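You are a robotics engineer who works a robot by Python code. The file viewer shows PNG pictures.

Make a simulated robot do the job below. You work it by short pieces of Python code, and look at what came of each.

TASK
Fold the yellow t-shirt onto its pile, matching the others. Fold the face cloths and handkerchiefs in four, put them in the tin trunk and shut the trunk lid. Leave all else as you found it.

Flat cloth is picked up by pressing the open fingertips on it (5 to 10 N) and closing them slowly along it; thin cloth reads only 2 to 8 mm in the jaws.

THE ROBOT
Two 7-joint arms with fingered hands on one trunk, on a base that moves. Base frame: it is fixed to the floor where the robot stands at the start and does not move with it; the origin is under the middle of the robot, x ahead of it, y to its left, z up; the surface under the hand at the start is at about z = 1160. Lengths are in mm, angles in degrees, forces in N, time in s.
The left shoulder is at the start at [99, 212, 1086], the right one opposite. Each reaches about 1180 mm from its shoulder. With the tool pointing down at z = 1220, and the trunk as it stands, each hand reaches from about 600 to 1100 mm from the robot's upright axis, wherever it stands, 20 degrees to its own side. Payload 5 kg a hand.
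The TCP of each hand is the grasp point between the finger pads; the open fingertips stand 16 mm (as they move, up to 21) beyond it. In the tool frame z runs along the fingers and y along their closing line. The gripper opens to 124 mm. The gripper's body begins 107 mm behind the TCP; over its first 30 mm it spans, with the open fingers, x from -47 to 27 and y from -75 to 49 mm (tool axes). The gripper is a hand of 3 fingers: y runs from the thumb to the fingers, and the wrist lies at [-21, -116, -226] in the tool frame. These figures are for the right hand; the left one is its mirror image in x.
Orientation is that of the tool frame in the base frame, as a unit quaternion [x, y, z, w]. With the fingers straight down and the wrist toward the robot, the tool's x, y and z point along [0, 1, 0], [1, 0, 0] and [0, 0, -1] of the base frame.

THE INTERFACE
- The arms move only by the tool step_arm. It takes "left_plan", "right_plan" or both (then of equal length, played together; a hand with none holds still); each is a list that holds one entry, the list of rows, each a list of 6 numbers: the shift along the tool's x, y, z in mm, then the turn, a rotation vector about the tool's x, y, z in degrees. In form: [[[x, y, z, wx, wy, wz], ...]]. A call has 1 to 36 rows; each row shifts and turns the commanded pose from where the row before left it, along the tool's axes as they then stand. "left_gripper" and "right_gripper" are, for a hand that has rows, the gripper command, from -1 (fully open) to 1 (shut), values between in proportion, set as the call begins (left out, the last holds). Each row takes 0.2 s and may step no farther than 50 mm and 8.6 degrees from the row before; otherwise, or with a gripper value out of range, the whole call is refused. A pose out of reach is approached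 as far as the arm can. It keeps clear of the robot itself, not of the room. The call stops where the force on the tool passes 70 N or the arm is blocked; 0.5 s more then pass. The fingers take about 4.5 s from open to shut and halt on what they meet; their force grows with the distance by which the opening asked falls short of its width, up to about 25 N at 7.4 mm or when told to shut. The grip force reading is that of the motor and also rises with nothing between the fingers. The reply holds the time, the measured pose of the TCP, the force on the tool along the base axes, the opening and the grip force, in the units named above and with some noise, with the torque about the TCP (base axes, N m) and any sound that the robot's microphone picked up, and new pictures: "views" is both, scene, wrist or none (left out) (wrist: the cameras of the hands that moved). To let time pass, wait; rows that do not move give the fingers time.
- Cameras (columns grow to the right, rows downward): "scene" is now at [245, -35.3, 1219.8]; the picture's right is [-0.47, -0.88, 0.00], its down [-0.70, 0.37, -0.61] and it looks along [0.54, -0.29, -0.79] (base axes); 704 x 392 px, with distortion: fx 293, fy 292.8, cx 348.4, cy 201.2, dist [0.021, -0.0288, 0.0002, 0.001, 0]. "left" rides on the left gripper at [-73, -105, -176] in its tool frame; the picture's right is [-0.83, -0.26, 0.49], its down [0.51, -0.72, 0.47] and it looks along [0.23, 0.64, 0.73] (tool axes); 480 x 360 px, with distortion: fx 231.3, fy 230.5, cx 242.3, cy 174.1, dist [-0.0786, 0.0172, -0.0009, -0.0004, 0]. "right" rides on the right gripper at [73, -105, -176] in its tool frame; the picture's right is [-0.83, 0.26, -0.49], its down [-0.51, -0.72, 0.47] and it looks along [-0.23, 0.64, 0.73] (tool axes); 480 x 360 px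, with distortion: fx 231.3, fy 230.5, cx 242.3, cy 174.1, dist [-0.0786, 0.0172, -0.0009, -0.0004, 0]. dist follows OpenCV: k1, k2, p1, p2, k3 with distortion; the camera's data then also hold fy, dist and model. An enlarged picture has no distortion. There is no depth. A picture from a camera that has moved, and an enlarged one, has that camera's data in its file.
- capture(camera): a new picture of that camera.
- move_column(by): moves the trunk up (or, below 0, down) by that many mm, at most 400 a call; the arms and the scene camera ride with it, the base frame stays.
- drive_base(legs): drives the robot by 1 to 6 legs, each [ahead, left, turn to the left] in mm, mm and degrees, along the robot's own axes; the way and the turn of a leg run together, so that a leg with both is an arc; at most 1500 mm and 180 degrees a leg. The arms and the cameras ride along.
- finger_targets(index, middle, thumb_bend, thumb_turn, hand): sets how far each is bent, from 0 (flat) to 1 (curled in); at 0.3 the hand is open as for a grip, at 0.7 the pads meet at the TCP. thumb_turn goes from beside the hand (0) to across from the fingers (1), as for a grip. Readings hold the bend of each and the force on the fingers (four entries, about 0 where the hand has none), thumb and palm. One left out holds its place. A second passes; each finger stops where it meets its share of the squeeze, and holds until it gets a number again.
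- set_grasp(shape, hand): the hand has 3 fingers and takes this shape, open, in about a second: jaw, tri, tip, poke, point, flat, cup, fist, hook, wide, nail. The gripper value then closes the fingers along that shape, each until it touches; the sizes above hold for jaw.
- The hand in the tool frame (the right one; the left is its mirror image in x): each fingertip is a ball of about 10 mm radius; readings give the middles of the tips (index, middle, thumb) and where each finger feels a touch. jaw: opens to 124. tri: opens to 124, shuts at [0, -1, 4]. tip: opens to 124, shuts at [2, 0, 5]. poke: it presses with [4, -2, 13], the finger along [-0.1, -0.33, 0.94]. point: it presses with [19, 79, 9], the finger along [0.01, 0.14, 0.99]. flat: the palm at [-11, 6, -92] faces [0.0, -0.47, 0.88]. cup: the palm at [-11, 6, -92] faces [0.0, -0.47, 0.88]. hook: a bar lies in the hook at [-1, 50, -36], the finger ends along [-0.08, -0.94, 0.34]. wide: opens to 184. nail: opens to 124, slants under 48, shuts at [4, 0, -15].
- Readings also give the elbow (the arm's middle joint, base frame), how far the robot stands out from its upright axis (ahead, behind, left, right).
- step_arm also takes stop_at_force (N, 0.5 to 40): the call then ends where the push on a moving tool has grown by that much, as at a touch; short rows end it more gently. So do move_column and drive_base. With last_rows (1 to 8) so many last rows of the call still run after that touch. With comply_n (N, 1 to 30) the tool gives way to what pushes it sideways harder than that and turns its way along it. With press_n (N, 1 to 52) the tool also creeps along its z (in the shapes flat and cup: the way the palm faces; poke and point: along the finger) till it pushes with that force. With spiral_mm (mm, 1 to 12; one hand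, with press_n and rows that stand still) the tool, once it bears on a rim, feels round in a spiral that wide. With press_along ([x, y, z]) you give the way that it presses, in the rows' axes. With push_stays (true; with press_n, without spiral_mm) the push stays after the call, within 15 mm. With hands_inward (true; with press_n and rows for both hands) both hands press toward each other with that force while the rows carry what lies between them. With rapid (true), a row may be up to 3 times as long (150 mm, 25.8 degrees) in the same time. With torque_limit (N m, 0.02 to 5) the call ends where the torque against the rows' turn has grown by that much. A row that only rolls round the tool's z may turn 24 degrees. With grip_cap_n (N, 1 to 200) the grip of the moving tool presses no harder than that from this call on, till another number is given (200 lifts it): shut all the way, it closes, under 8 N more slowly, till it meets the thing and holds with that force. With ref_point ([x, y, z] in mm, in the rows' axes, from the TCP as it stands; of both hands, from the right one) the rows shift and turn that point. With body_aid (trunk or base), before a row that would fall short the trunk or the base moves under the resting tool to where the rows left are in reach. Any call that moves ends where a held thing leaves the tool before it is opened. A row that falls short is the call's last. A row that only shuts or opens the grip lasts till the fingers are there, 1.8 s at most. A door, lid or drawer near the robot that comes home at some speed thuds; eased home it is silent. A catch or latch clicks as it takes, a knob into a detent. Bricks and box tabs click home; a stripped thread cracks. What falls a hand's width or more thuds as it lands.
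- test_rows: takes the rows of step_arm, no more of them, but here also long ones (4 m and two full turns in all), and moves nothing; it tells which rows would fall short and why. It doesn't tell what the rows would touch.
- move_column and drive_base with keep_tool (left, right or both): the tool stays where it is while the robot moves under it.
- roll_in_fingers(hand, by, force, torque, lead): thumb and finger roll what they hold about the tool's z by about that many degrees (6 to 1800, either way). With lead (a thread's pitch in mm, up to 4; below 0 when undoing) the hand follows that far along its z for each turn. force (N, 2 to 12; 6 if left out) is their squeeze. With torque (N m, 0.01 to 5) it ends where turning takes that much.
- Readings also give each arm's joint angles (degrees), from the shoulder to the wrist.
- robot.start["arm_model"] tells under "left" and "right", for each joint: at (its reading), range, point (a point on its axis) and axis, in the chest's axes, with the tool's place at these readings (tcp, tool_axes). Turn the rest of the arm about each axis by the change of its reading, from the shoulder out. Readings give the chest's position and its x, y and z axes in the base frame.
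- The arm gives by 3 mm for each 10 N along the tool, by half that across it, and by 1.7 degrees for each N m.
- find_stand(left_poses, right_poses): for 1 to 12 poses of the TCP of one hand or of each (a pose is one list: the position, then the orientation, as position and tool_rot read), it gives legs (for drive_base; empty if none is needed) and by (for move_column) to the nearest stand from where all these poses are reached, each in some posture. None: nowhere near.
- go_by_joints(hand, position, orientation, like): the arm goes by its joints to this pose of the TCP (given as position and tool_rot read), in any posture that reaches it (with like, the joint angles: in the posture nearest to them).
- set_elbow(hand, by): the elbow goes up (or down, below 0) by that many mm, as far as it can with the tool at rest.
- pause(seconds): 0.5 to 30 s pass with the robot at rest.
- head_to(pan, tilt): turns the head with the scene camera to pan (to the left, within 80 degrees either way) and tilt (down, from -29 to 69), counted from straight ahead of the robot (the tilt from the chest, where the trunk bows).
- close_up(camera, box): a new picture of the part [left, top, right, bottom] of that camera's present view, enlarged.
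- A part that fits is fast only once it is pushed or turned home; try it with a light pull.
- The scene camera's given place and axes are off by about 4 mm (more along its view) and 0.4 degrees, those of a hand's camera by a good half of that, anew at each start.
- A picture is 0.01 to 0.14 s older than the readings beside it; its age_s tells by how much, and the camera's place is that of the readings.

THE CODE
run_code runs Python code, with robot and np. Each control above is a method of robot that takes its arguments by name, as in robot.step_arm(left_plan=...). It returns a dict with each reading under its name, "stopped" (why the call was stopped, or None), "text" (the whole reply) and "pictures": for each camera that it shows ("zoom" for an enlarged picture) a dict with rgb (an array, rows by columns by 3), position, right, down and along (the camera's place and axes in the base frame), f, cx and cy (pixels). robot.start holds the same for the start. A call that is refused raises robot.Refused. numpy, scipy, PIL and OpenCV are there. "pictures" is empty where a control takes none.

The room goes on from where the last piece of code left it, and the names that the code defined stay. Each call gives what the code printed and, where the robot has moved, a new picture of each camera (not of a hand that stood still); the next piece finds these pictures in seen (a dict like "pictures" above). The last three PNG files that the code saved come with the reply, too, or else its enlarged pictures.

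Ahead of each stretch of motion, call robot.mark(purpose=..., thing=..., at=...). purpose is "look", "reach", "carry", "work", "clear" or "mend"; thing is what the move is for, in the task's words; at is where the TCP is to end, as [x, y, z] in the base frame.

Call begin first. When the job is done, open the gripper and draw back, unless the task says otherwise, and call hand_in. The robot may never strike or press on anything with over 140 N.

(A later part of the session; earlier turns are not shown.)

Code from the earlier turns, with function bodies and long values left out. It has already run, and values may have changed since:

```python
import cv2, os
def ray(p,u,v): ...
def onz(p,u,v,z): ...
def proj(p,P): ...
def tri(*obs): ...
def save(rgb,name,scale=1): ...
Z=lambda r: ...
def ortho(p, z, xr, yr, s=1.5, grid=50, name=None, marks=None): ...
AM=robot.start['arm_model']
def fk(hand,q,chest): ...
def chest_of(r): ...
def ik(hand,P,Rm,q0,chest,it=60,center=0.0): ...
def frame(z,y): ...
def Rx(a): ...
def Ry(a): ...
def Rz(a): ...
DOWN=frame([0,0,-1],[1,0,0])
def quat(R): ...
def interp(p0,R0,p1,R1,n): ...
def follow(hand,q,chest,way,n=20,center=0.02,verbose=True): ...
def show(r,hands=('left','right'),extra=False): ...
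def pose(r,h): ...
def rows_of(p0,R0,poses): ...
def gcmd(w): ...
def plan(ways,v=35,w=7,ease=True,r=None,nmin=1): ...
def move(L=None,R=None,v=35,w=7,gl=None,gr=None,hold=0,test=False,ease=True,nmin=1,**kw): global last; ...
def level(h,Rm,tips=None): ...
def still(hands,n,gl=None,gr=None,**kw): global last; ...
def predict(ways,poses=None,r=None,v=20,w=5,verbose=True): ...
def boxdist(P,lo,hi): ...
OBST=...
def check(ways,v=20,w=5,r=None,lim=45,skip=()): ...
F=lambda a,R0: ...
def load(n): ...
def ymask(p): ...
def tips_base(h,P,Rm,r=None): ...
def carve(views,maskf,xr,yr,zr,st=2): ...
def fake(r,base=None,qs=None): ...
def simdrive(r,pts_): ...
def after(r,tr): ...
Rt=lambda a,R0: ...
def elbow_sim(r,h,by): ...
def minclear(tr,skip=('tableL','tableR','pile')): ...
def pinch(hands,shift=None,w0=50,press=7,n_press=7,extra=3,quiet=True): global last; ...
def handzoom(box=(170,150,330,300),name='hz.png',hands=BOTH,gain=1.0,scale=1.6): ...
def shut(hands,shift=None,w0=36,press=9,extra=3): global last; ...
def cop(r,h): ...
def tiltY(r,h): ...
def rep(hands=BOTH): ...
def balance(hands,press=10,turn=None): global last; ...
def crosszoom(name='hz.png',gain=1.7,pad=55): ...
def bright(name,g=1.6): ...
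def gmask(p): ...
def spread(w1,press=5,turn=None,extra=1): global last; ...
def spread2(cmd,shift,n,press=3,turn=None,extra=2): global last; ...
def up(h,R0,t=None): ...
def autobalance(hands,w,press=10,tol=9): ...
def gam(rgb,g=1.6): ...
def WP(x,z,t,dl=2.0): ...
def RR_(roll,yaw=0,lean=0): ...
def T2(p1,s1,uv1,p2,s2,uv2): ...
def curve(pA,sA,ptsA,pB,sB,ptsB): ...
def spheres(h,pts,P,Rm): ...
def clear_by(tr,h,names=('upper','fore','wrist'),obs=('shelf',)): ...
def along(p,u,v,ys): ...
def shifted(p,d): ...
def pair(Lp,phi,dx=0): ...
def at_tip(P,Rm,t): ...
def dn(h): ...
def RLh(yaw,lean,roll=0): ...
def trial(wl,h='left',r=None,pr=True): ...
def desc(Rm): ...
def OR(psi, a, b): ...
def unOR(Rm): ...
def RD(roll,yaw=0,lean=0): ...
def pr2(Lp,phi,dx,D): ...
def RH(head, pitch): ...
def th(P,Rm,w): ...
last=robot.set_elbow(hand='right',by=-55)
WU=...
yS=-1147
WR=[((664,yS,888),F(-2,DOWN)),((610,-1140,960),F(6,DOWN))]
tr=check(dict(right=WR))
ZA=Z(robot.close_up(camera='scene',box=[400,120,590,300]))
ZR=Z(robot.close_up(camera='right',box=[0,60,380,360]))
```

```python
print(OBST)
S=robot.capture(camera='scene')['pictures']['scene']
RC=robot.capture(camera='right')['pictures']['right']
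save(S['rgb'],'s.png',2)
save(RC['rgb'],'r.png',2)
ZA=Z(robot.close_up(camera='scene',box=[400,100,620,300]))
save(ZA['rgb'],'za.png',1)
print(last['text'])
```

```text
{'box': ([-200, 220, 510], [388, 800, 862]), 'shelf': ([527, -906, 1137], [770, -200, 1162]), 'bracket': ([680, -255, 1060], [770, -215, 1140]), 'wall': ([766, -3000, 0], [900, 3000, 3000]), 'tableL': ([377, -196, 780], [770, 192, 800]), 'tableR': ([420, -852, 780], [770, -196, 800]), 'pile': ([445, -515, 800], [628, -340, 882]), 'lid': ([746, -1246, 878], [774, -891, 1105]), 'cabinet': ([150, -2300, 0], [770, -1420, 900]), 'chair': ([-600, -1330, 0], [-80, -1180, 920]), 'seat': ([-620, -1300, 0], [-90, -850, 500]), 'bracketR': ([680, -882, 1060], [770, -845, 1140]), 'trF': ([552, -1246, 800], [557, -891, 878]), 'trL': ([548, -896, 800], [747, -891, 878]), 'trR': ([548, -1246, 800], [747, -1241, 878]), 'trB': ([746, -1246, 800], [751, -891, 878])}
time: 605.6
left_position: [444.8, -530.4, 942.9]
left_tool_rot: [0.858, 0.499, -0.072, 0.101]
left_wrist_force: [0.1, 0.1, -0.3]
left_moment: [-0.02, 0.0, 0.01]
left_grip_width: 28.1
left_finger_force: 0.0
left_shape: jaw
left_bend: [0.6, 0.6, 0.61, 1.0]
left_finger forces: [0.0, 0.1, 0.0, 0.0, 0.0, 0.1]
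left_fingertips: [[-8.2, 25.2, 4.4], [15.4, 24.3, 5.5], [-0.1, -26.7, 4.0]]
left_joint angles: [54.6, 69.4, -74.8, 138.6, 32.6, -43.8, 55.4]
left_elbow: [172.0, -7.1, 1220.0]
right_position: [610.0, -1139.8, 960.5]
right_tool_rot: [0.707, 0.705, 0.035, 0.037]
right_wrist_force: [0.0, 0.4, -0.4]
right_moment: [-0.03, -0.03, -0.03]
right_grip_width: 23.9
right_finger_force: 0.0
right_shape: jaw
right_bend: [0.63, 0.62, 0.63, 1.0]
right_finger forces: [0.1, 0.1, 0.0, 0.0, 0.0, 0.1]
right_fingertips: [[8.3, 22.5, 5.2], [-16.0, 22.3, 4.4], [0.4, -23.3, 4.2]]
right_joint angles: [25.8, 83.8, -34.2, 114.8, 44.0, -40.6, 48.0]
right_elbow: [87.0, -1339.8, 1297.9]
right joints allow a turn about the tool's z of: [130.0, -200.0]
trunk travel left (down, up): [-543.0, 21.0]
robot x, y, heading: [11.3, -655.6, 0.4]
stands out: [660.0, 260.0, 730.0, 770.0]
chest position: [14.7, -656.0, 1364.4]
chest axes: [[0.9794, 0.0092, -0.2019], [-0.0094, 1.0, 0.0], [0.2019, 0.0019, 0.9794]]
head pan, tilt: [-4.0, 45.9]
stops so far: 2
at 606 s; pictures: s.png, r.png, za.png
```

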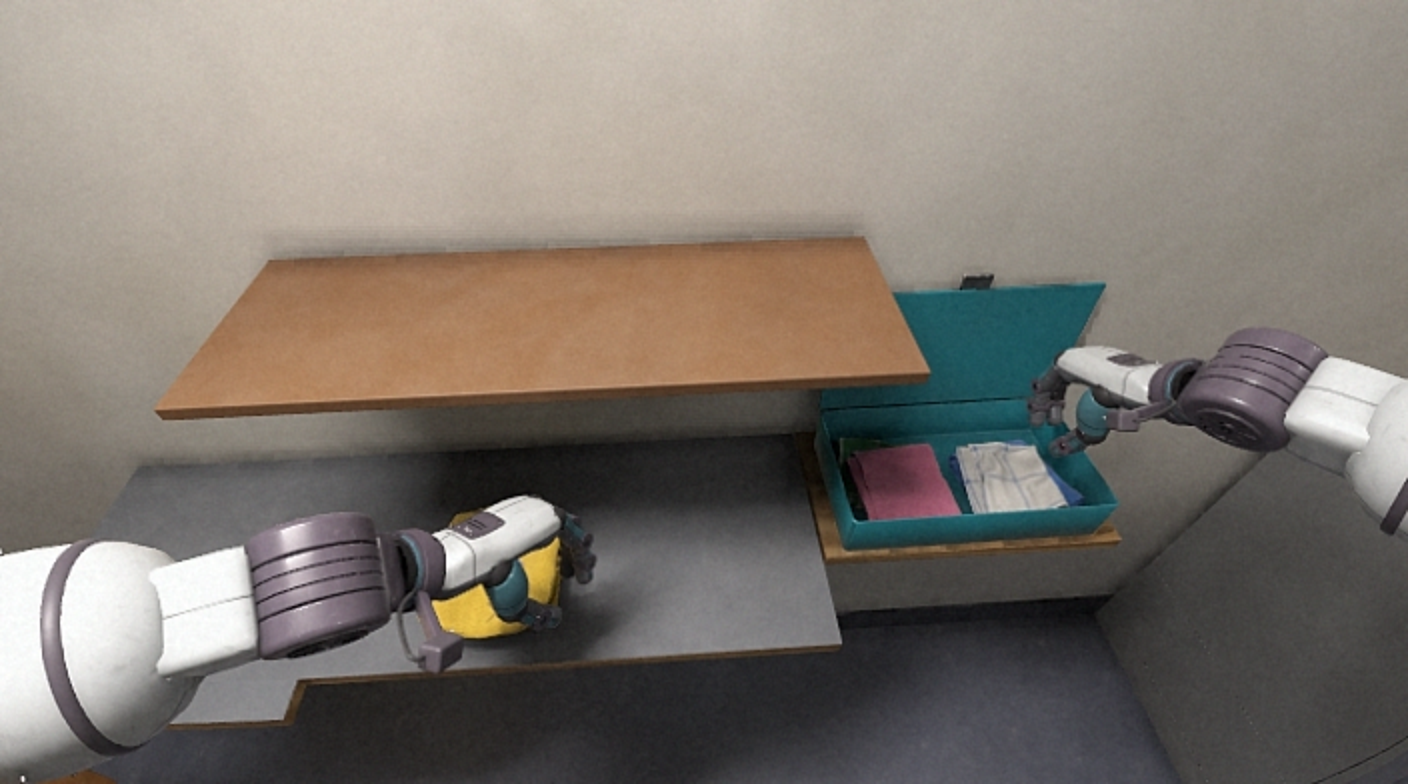

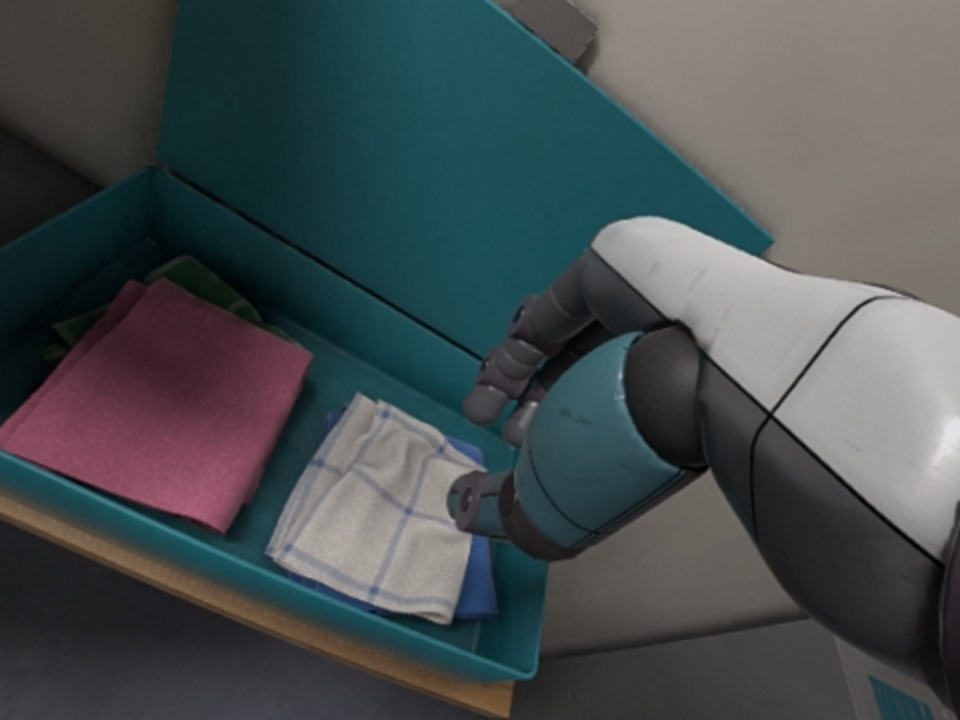

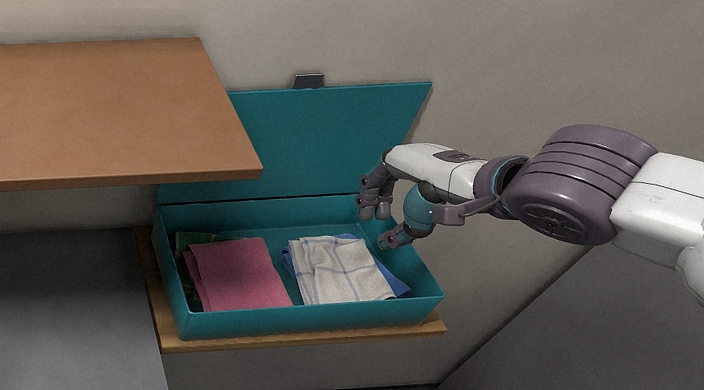

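```python
Z1=Z(robot.close_up(camera='scene',box=[455,120,565,182]))
Z2=Z(robot.close_up(camera='right',box=[230,0,330,75]))
Z3=Z(robot.close_up(camera='right',box=[330,75,430,150]))
for z,n in ((Z1,'z1.png'),(Z2,'z2.png'),(Z3,'z3.png')):
    print(z['rgb'].shape)
    save(gam(z['rgb'],1.4),n,2)
```

```text
(390, 704, 3)
(358, 480, 3)
(358, 480, 3)
at 606 s; pictures: z1.png, z2.png, z3.png
```

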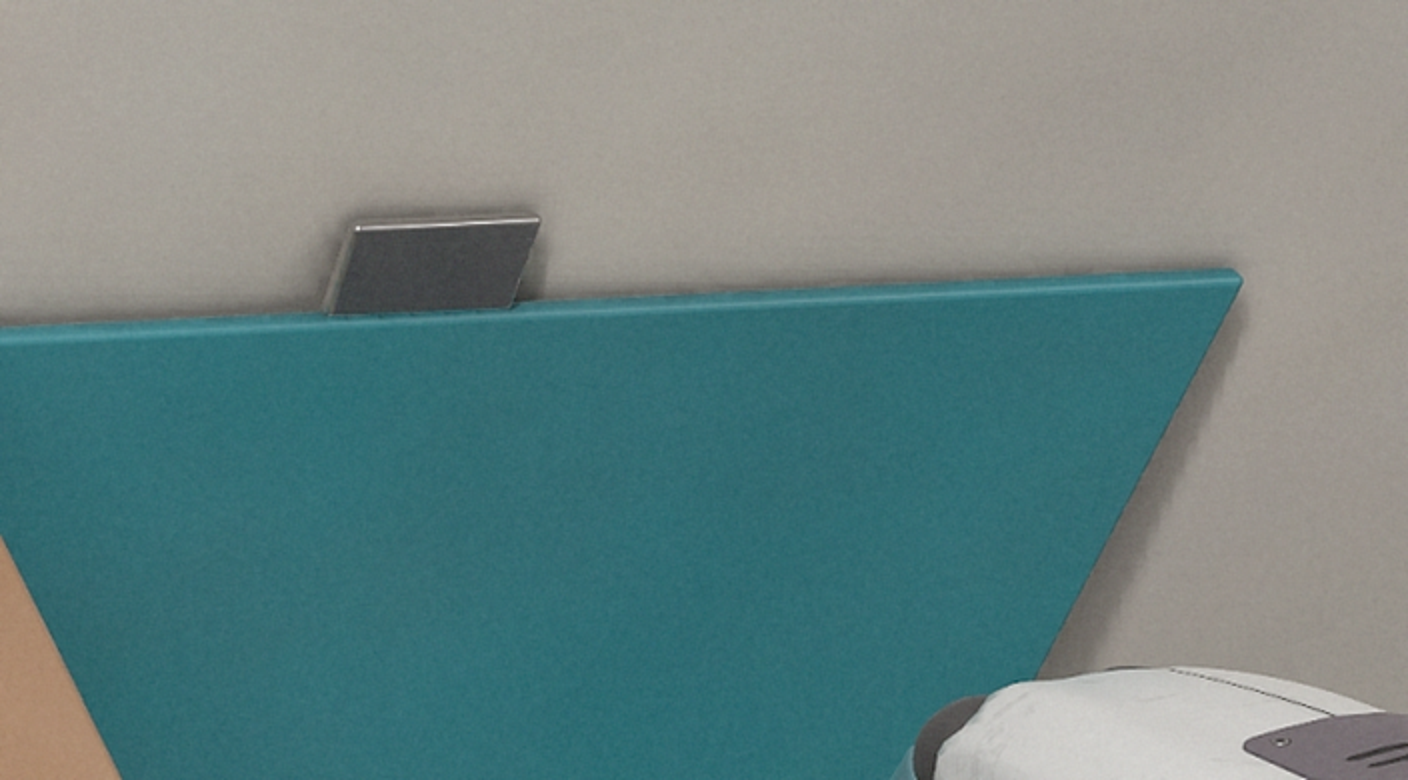

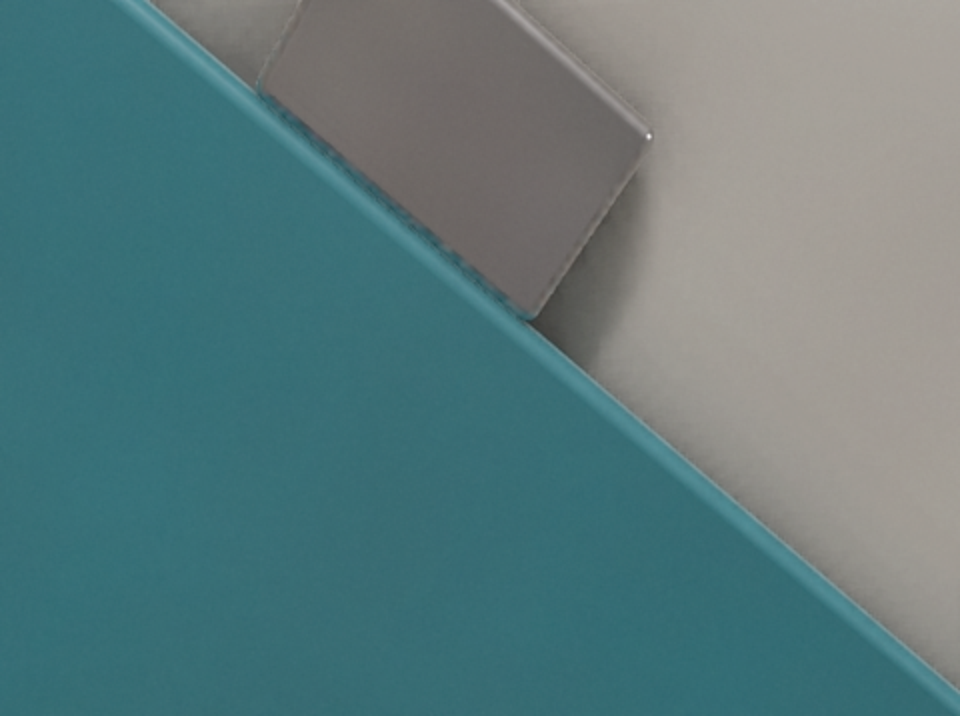

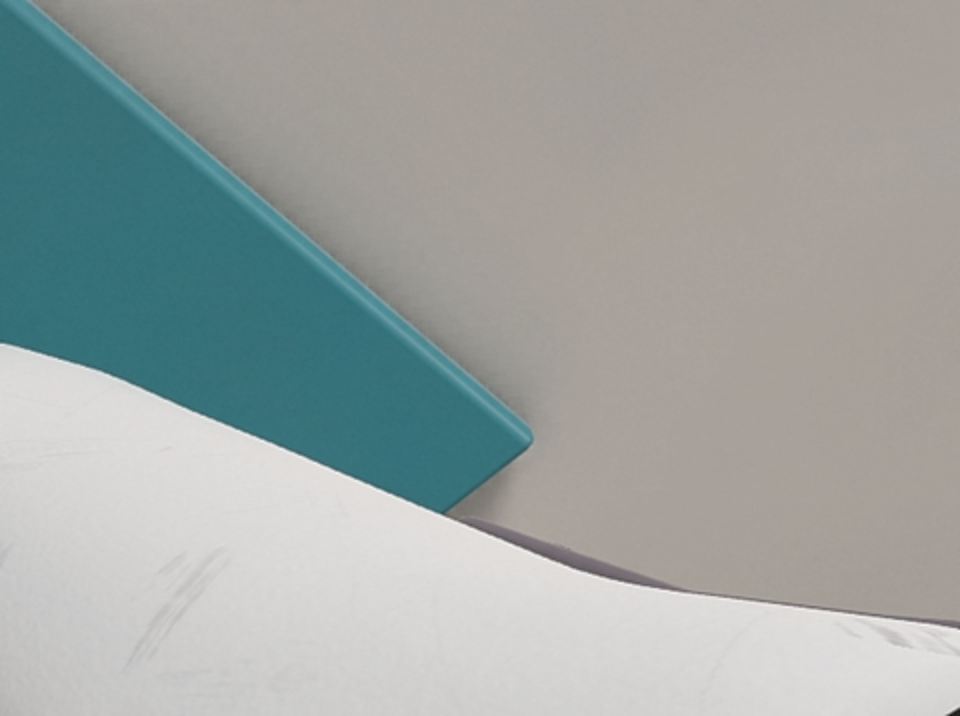

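```python
print('tab top right',T2(Z1,2,(539,219),Z2,2,(650,137)))
print('tab base right',T2(Z1,2,(512,307),Z2,2,(532,316)))
print('tab base left',T2(Z1,2,(336,314),Z2,2,(262,92)))
print('lid corner',T2(Z1,2,(1240,281),Z3,2,(530,442)))
Z4=Z(robot.close_up(camera='scene',box=[395,175,505,237]))
Z5=Z(robot.close_up(camera='right',box=[40,50,160,140]))
Z6=Z(robot.close_up(camera='scene',box=[400,190,580,290]))
save(gam(Z4['rgb'],1.8),'z4.png',2); save(gam(Z5['rgb'],1.8),'z5.png',2); save(gam(Z6['rgb'],1.6),'z6.png',2)
```

```text
tab top right (array([  777., -1085.,  1094.]), 0.1)
tab base right (array([  775., -1085.,  1073.]), 0.5)
tab base left (array([  773., -1046.,  1074.]), 1.2)
lid corner (array([  785., -1256.,  1066.]), 2.0)
at 606 s; pictures: z4.png, z5.png, z6.png
```

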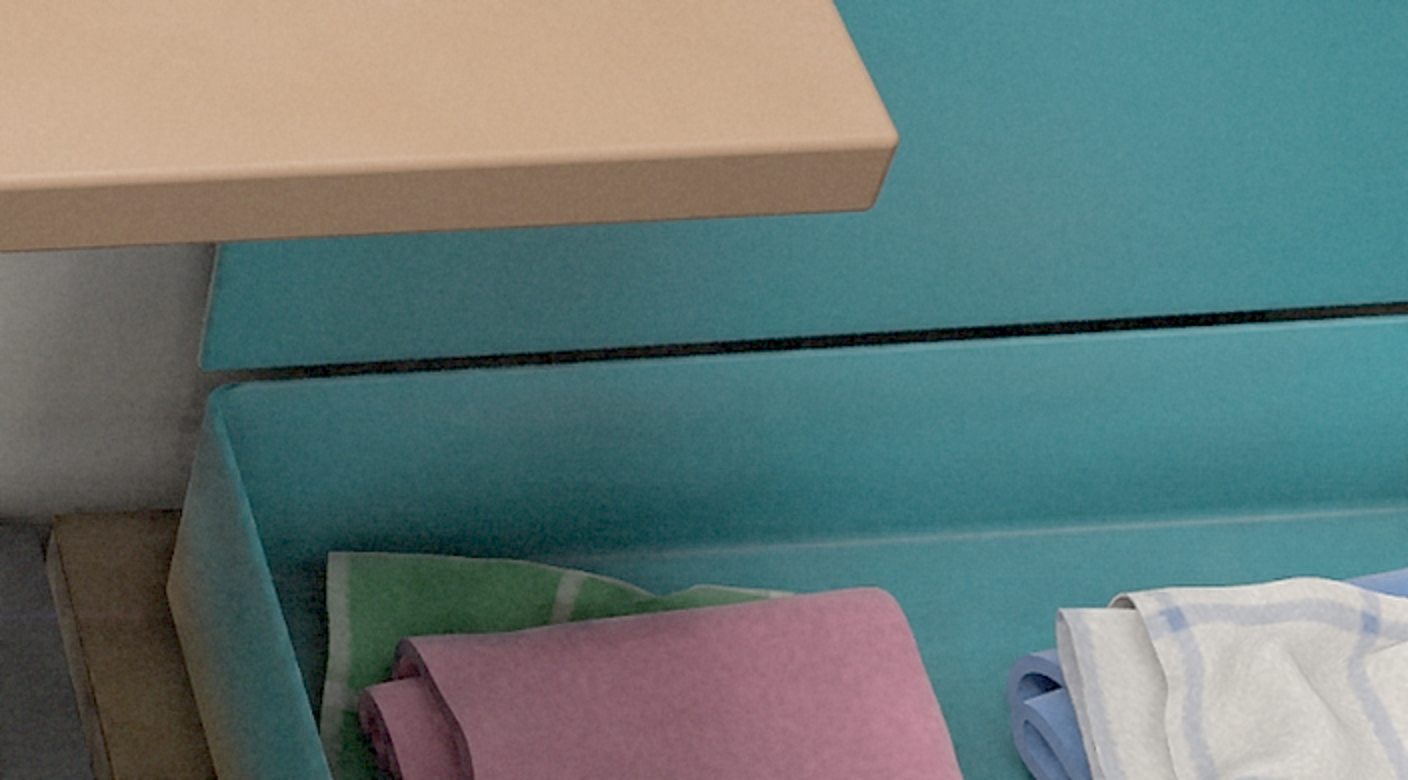

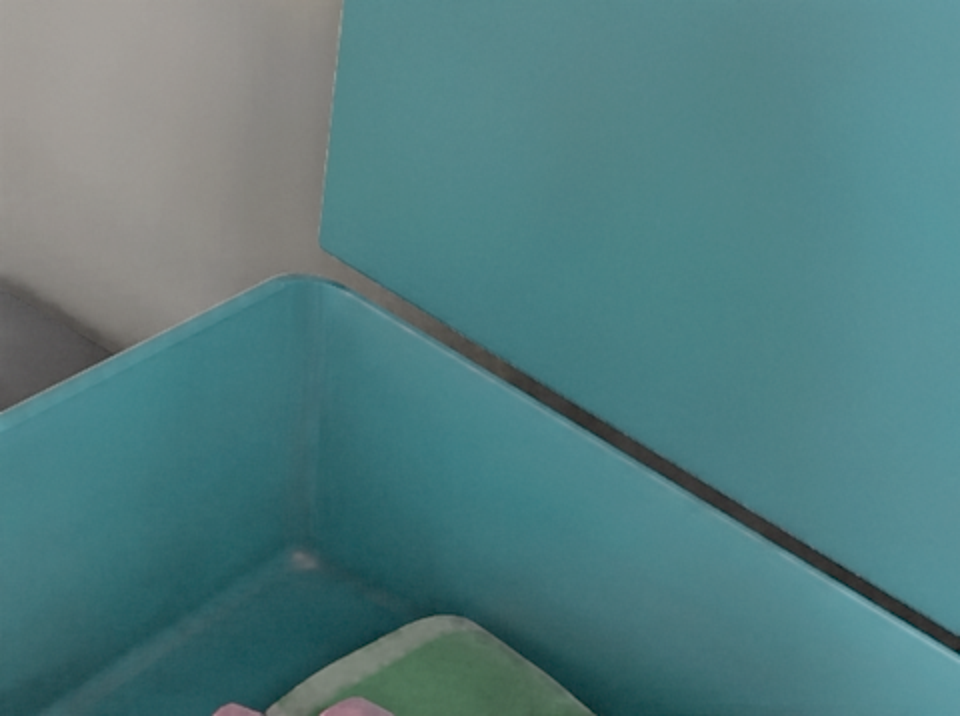

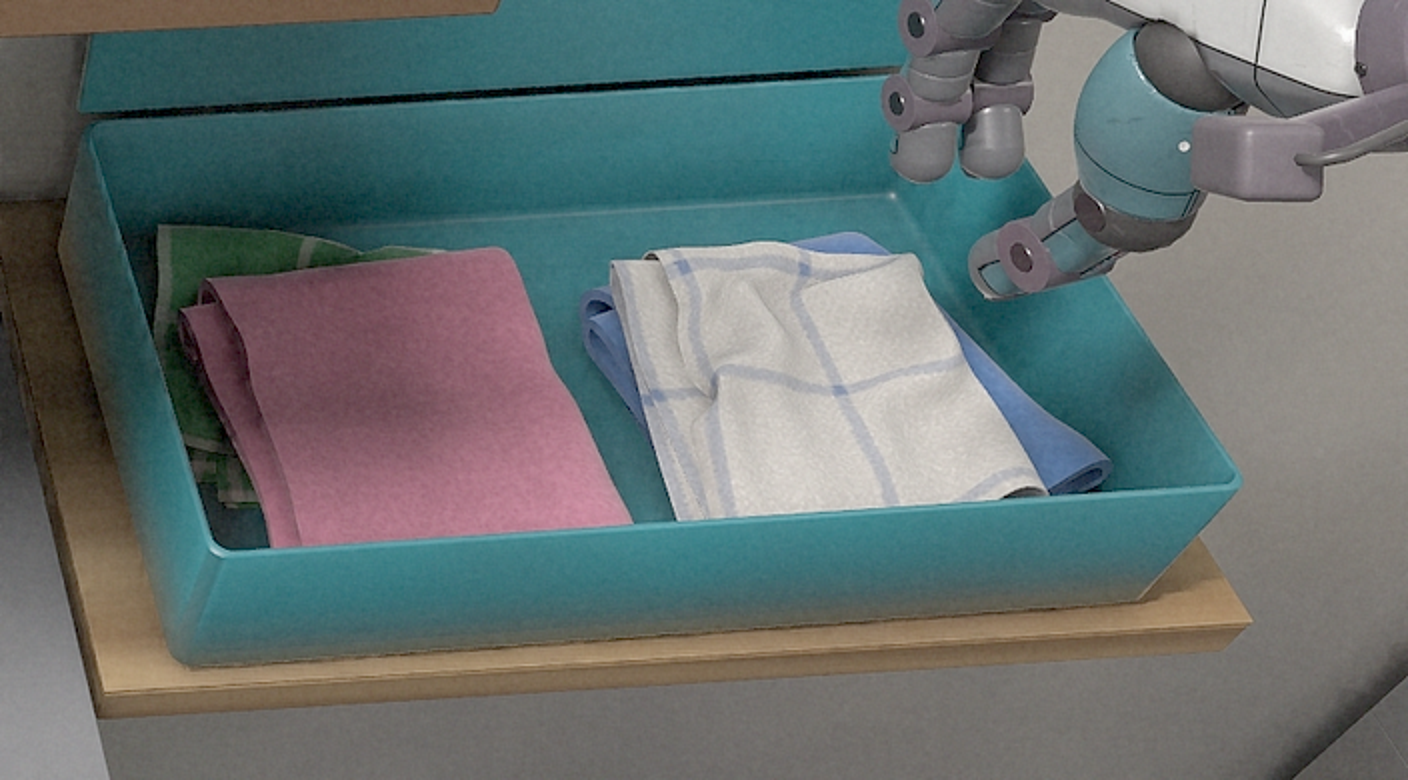

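```python
print('lid lower left',T2(Z4,2,(203,368),Z5,2,(322,248)))
print('rim rear left',T2(Z4,2,(218,388),Z5,2,(295,274)))
Z7=Z(robot.close_up(camera='right',box=[0,110,170,280]))
Z8=Z(robot.close_up(camera='scene',box=[410,210,490,275]))
save(gam(Z7['rgb'],2.0),'z7.png',2); save(gam(Z8['rgb'],2.0),'z8.png',2)
ortho(Z6,825,(540,770),(-1100,-870),4,20,'o.png')
```

```text
lid lower left (array([ 749., -883.,  878.]), 3.3)
rim rear left (array([ 741., -885.,  878.]), 4.3)
at 606 s; pictures: z7.png, z8.png, o.png
```

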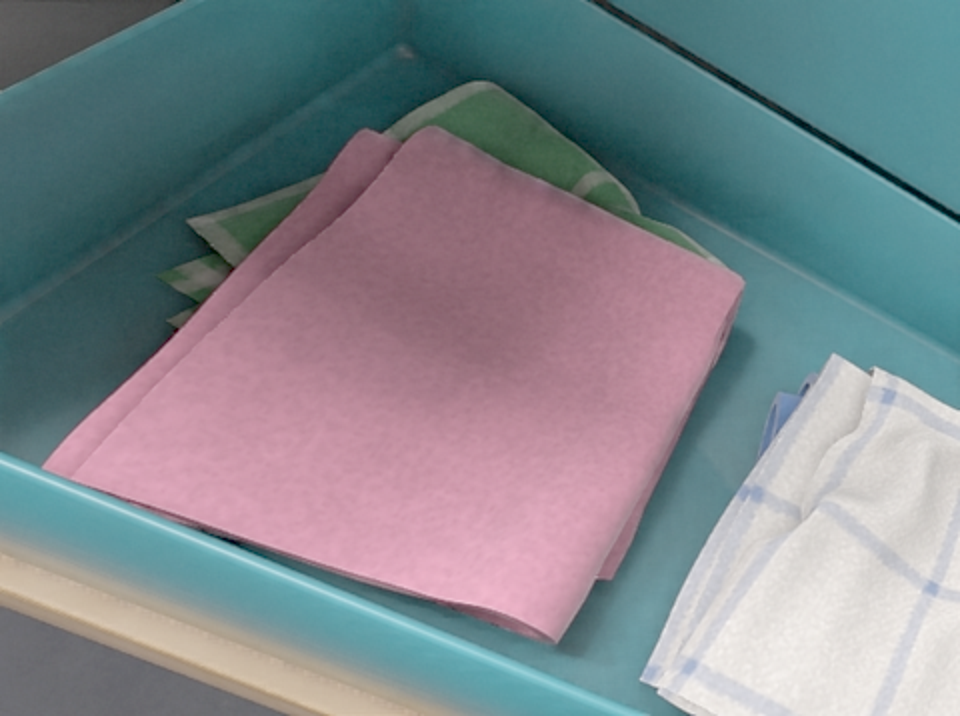

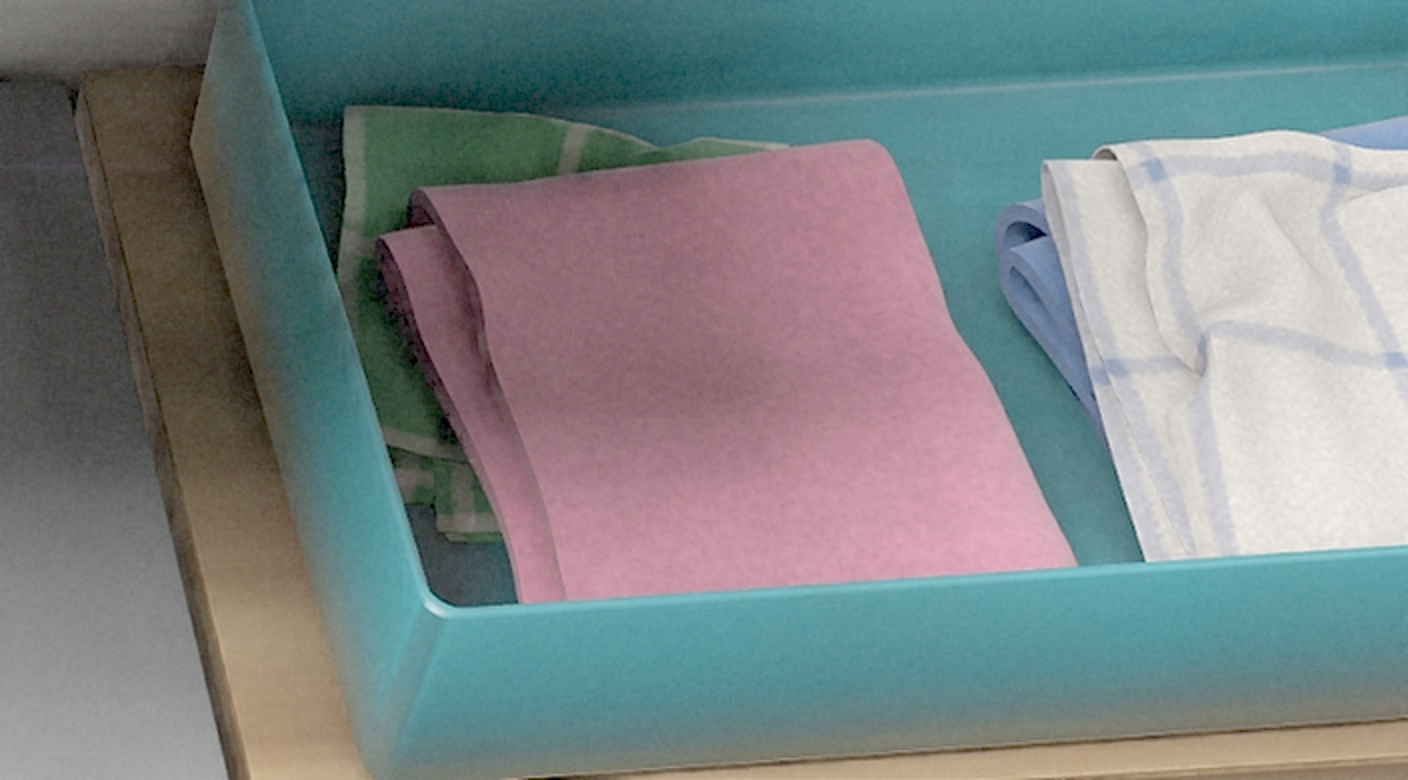

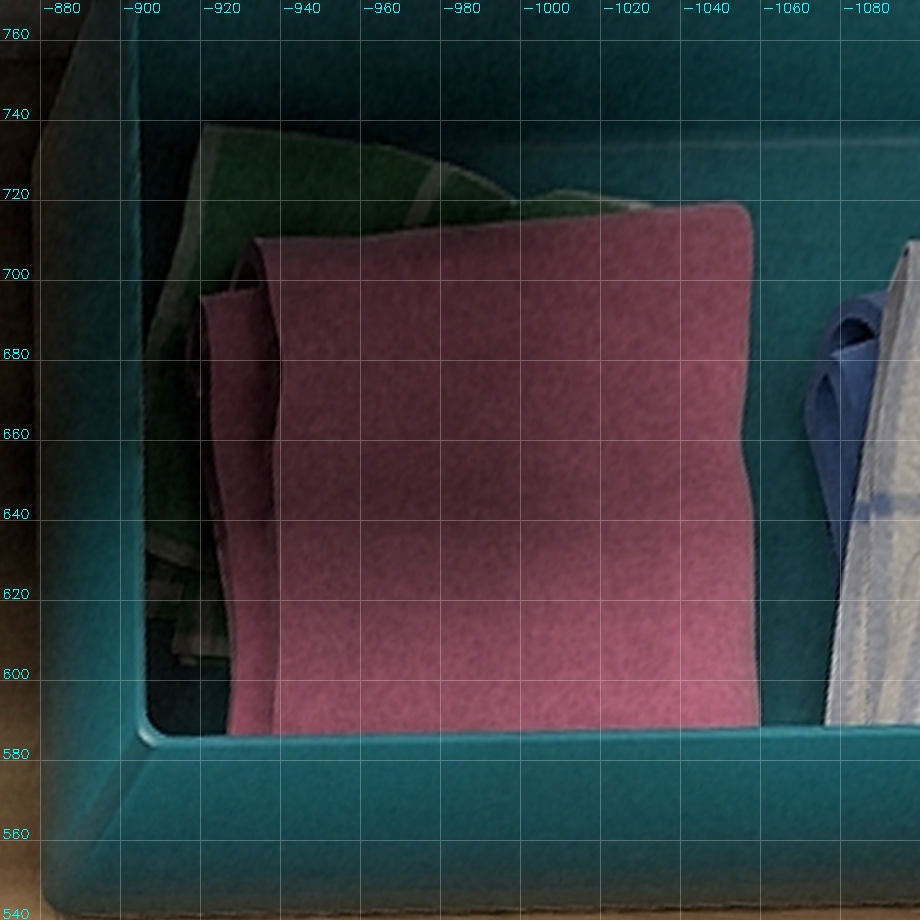

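```python
import matplotlib
```

```text
Traceback (most recent call last):
  File "code289", line 2, in <module>
    import matplotlib
ModuleNotFoundError: No module named 'matplotlib'
at 606 s; pictures: none, as the robot has not moved
```

```python
def onx(p,u,v,x):
    o,r=ray(p,u,v); return o+r*(x-o[0])/r[0]
def orthox(p,x,yr,zr,s=4,grid=10,name=None,g=1.0,rgb=None):
    zs=np.arange(zr[1],zr[0],-1/s); ys=np.arange(yr[1],yr[0],-1/s)
    Zz,Y=np.meshgrid(zs,ys,indexing='ij')
    P=np.stack([np.full(Y.size,x),Y.ravel(),Zz.ravel()],1)
    uv=proj(p,P).astype(np.float32)
    src=np.ascontiguousarray(p['rgb'] if rgb is None else rgb).astype(np.float32)
    im=cv2.remap(src,uv[:,0].reshape(Y.shape),uv[:,1].reshape(Y.shape),cv2.INTER_LINEAR)
    raw=im.copy(); im=np.ascontiguousarray(gam(np.clip(im,0,255).astype(np.uint8),g)).astype(np.uint8)
    if grid:
        for z in np.arange(np.ceil(zr[0]/grid)*grid,zr[1],grid):
            r=int(round((zr[1]-z)*s)); cv2.line(im,(0,r),(12,r),(255,255,0),1); cv2.putText(im,str(int(z)),(14,r+4),0,0.4,(255,255,0),1)
        for y in np.arange(np.ceil(yr[0]/grid)*grid,yr[1],grid):
            c=int(round((yr[1]-y)*s)); cv2.line(im,(c,0),(c,12),(255,255,0),1); cv2.putText(im,str(int(-y)),(c-14,24),0,0.4,(255,255,0),1)
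    if name: save(im,name)
    return raw
# wall line from bench/table rear edge
print('bench rear', onz(Z4,60/2,515/2,800), onz(Z4,175/2,510/2,800), 'table rear', onz(Z4,10/2,520/2,800))
print('table rear far', onz(S,300/2,459/2,800), onz(S,780/2,435/2,800))
print('shelf rear', onz(S,864/2,238/2,1158), onz(S,270/2,262/2,1158))
print('rim rear',onz(Z6,100/2,124/2,876),onz(Z6,880/2,77/2,876),'front',onz(Z6,220/2,553/2,876),onz(Z6,1238/2,482/2,876))
print('lid bottom',onz(Z6,80/2,110/2,880),onz(Z6,880/2,68/2,880))
for x in (760,770,780):
    print(x,'scene tab',onx(Z1,357/2,229/2,x).round(),onx(Z1,539/2,219/2,x).round(),'base',onx(Z1,512/2,307/2,x).round(),'corner',onx(Z1,620,140.5,x).round(),'| right tab',onx(Z2,325,68.5,x).round(),onx(Z2,266,158,x).round(),onx(Z2,131,46,x).round(),'corner',onx(Z3,265,221,x).round())
def stack(cam,box,n=6):
    zs=[Z(robot.close_up(camera=cam,box=box)) for i in range(n)]
    z=dict(zs[0]); z['rgb']=np.mean([q['rgb'].astype(float) for q in zs],0); return z
ZS=stack('scene',[460,115,580,190]); 
a=orthox(ZS,772,(-1300,-1000),(940,1130),4,20,'w1.png')
a=a[:,:,0]; a=cv2.GaussianBlur(a,(0,0),2)
save(np.repeat(np.clip((a-70)/(175-70)*255,0,255)[:,:,None],3,2),'w2.png')
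```

```text
bench rear [ 776.  -863.2  800. ] [ 775.9 -893.6  800. ] table rear [ 775.1 -849.8  800. ]
table rear far [766.7 -69.7 800. ] [ 770.8 -834.2  800. ]
shelf rear [ 769.8 -898.6 1158. ] [ 759.7 -207.9 1158. ]
rim rear [ 748.4 -891.5  876. ] [  755.2 -1206.9   876. ] front [ 553.4 -890.   876. ] [  560.3 -1242.1   876. ]
lid bottom [ 752.6 -883.9  880. ] [  756.3 -1205.8   880. ]
760 scene tab [  760. -1036.  1105.] [  760. -1073.  1106.] base [  760. -1075.  1084.] corner [  760. -1230.  1084.] | right tab [  760. -1084.  1095.] [  760. -1084.  1075.] [  760. -1046.  1075.] corner [  760. -1242.  1072.]
770 scene tab [  770. -1042.  1098.] [  770. -1080.  1099.] base [  770. -1082.  1077.] corner [  770. -1239.  1077.] | right tab [  770. -1084.  1094.] [  770. -1085.  1074.] [  770. -1045.  1073.] corner [  770. -1248.  1070.]
780 scene tab [  780. -1048.  1091.] [  780. -1087.  1092.] base [  780. -1089.  1070.] corner [  780. -1248.  1070.] | right tab [  780. -1085.  1093.] [  780. -1085.  1072.] [  780. -1044.  1072.] corner [  780. -1254.  1068.]
at 606 s; pictures: w1.png, w2.png
```

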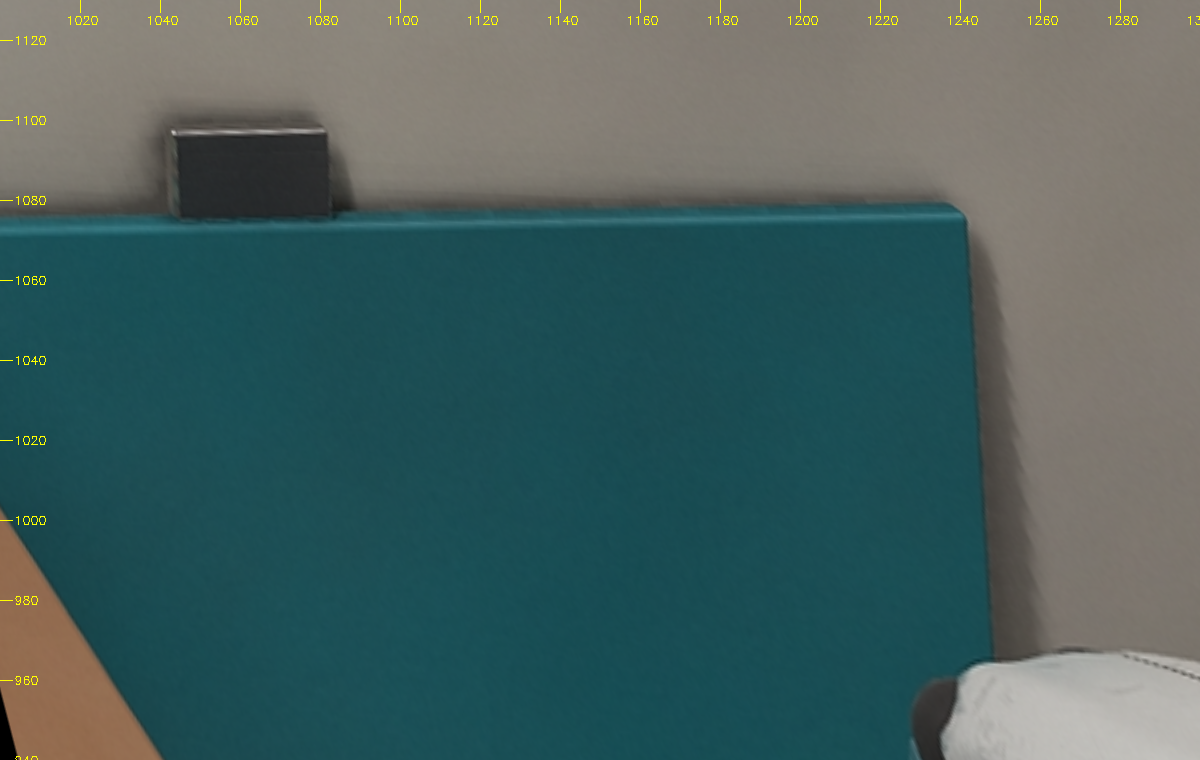

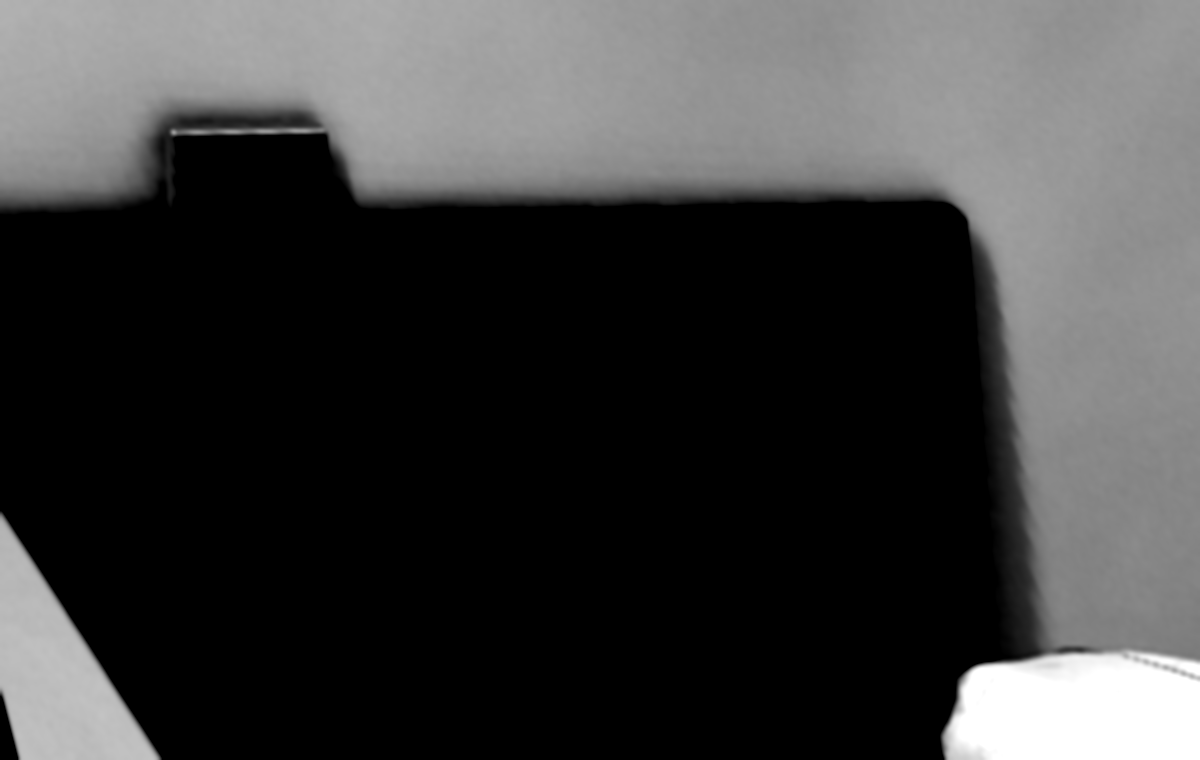

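```python
HX,HZ=750.,876.   # hinge, right-hand frame (first guess)
def lidpt(phi,r,n=0,y=-1064):
    p=np.radians(phi); return np.array([HX-r*np.cos(p)+n*np.sin(p),y,HZ+r*np.sin(p)+n*np.cos(p)])
for yaw in (0,):
  for a0,a1 in ((60,60),(60,70),(65,65)):
    R0=F(a0,DOWN)
    way=[((650,-1125,1030),F(a0*0.55,DOWN)),((722,-1110,1080),R0),((744,-1110,1064),R0),((705,-1110,1064),R0)]
    for phi in (70,50,30,15,0):
        a=a1+(a0-a1)*phi/70
        Rm=F(a,DOWN); th=lidpt(phi,212,-12)
        way.append((th-Rm@np.array([0,-23,4]),Rm))
    print(a0,a1,[np.round(w[0]) for w in way[4:]])
    tr=check(dict(right=way),lim=60)
    Q=np.array([t[0] for t in tr['right']]); print(Q[::3].round())
print(np.array(AM['right']['range']))
```

```text
60 60 [array([  674., -1064.,  1093.]), array([  613., -1064.,  1053.]), array([  568., -1064.,   994.]), array([  550., -1064.,   941.]), array([  546., -1064.,   886.])]
right 32 rows; end q [ -4.  69. -36. 113. -84. -57. 138.] elb [   17. -1306.  1166.] err 0.0 minmargin J4 19 | near: {'wall': (-6, 'fingers', 12), 'lid': (-20, 'fingers', 12), 'trF': (11, 'thumbtip', 31)}
  arm-arm (413, 'knuckle', 'cam', 19)
[[ 25.  85. -34. 115.  41. -39.  51.]
 [ 19.  89. -32. 119.  13. -31.  78.]
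 [ 16.  88. -31. 120. -20. -33. 105.]
 [ 14.  79. -28. 116. -50. -38. 123.]
 [ 19.  69. -28. 108. -58. -34. 123.]
 [ 12.  75. -27. 115. -58. -40. 125.]
 [  9.  78. -27. 123. -54. -46. 121.]
 [  1.  81. -28. 125. -63. -54. 128.]
 [ -4.  80. -31. 124. -70. -58. 132.]
 [ -5.  75. -34. 120. -77. -59. 135.]
 [ -4.  69. -36. 113. -84. -57. 138.]]
60 70 [array([  674., -1064.,  1093.]), array([  611., -1064.,  1053.]), array([  566., -1064.,   994.]), array([  547., -1064.,   942.]), array([  542., -1064.,   887.])]
right 32 rows; end q [ -3.  64. -37. 107. -96. -64. 145.] elb [    9. -1288.  1131.] err 0.0 minmargin J4 20 | near: {'wall': (-6, 'fingers', 12), 'lid': (-20, 'fingers', 12), 'trF': (11, 'thumbtip', 31)}
  arm-arm (412, 'knuckle', 'cam', 19)
[[ 25.  85. -34. 115.  41. -39.  51.]
 [ 19.  89. -32. 119.  13. -31.  78.]
 [ 16.  88. -31. 120. -20. -33. 105.]
 [ 14.  79. -28. 116. -51. -38. 123.]
 [ 19.  69. -28. 108. -58. -34. 123.]
 [ 12.  75. -27. 116. -58. -40. 125.]
 [  9.  78. -27. 123. -55. -46. 121.]
 [  0.  80. -28. 124. -67. -55. 130.]
 [ -4.  77. -31. 122. -77. -60. 135.]
 [ -5.  71. -34. 116. -87. -63. 139.]
 [ -4.  65. -37. 108. -95. -64. 144.]]
65 65 [array([  672., -1064.,  1094.]), array([  611., -1064.,  1053.]), array([  566., -1064.,   994.]), array([  548., -1064.,   942.]), array([  544., -1064.,   887.])]
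right 33 rows; end q [ -3.  67. -38. 110. -90. -61. 141.] elb [   16. -1299.  1151.] err 0.0 minmargin J4 21 | near: {'wall': (-4, 'fingers', 13), 'lid': (-20, 'fingers', 13), 'trF': (11, 'thumbtip', 32)}
  arm-arm (410, 'knuckle', 'cam', 19)
[[ 25.  85. -34. 115.  41. -39.  51.]
 [ 19.  89. -32. 119.  12. -31.  79.]
 [ 16.  88. -32. 120. -22. -33. 107.]
 [ 13.  80. -30. 116. -53. -40. 126.]
 [ 17.  71. -29. 110. -67. -39. 131.]
 [ 13.  72. -29. 111. -69. -42. 133.]
 [ 12.  75. -28. 120. -62. -47. 125.]
 [  4.  79. -29. 123. -67. -54. 130.]
 [ -2.  79. -32. 123. -74. -60. 134.]
 [ -4.  75. -35. 119. -81. -62. 137.]
 [ -3.  69. -37. 113. -88. -62. 140.]]
[[ -66.  170.]
 [ -23.  147.]
 [-147.  147.]
 [   2.  144.]
 [-164.  164.]
 [-115.  115.]
 [-172.  172.]]
at 606 s; pictures: none, as the robot has not moved
```

```python
RL=F(60,DOWN)
robot.mark(purpose='reach',thing='trunk lid',at=[705,-1112,1078])
way=[((640,-1127,1025),F(30,DOWN)),((705,-1112,1078),RL)]
tr=check(dict(right=way),lim=60)
move(R=way,v=25,w=6,gr=gcmd(30))
show(last,['right'])
S=robot.capture(camera='scene')['pictures']['scene']; RC1=robot.capture(camera='right')['pictures']['right']
ZS1=Z(robot.close_up(camera='scene',box=[450,100,570,170]))
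save(gam(RC1['rgb'],1.3),'r.png',2); save(gam(ZS1['rgb'],1.3),'zs.png',2)
```

```text
right 12 rows; end q [ 16.  77. -30. 114. -58. -40. 128.] elb [   81. -1328.  1234.] err 0.0 minmargin J4 24 | near: {'wall': (33, 'fingers', 11), 'lid': (13, 'fingers', 11)}
  arm-arm (458, 'knuckle', 'cam', 11)
t 608.1 stopped: None
  right pos [704.3, -1112.0, 1077.7] F [-0.3, 0.1, -0.6] w 30.2 gf 0.2 ff [0.1, 0.0, 0.0, 0.0, 0.0, 0.0]
     q [17.4, 77.4, -32.5, 114.0, -58.3, -40.5, 128.6] elb [82.9, -1329.8, 1240.9] tips [[7.9, 24.9, 5.1], [-16.3, 24.8, 4.7], [-0.7, -26.1, 3.9]]
   right joints allow a turn about the tool's z of : [170.0, -50.0]
   stops so far : 2
at 608 s; pictures: scene, right, r.png, zs.png
```

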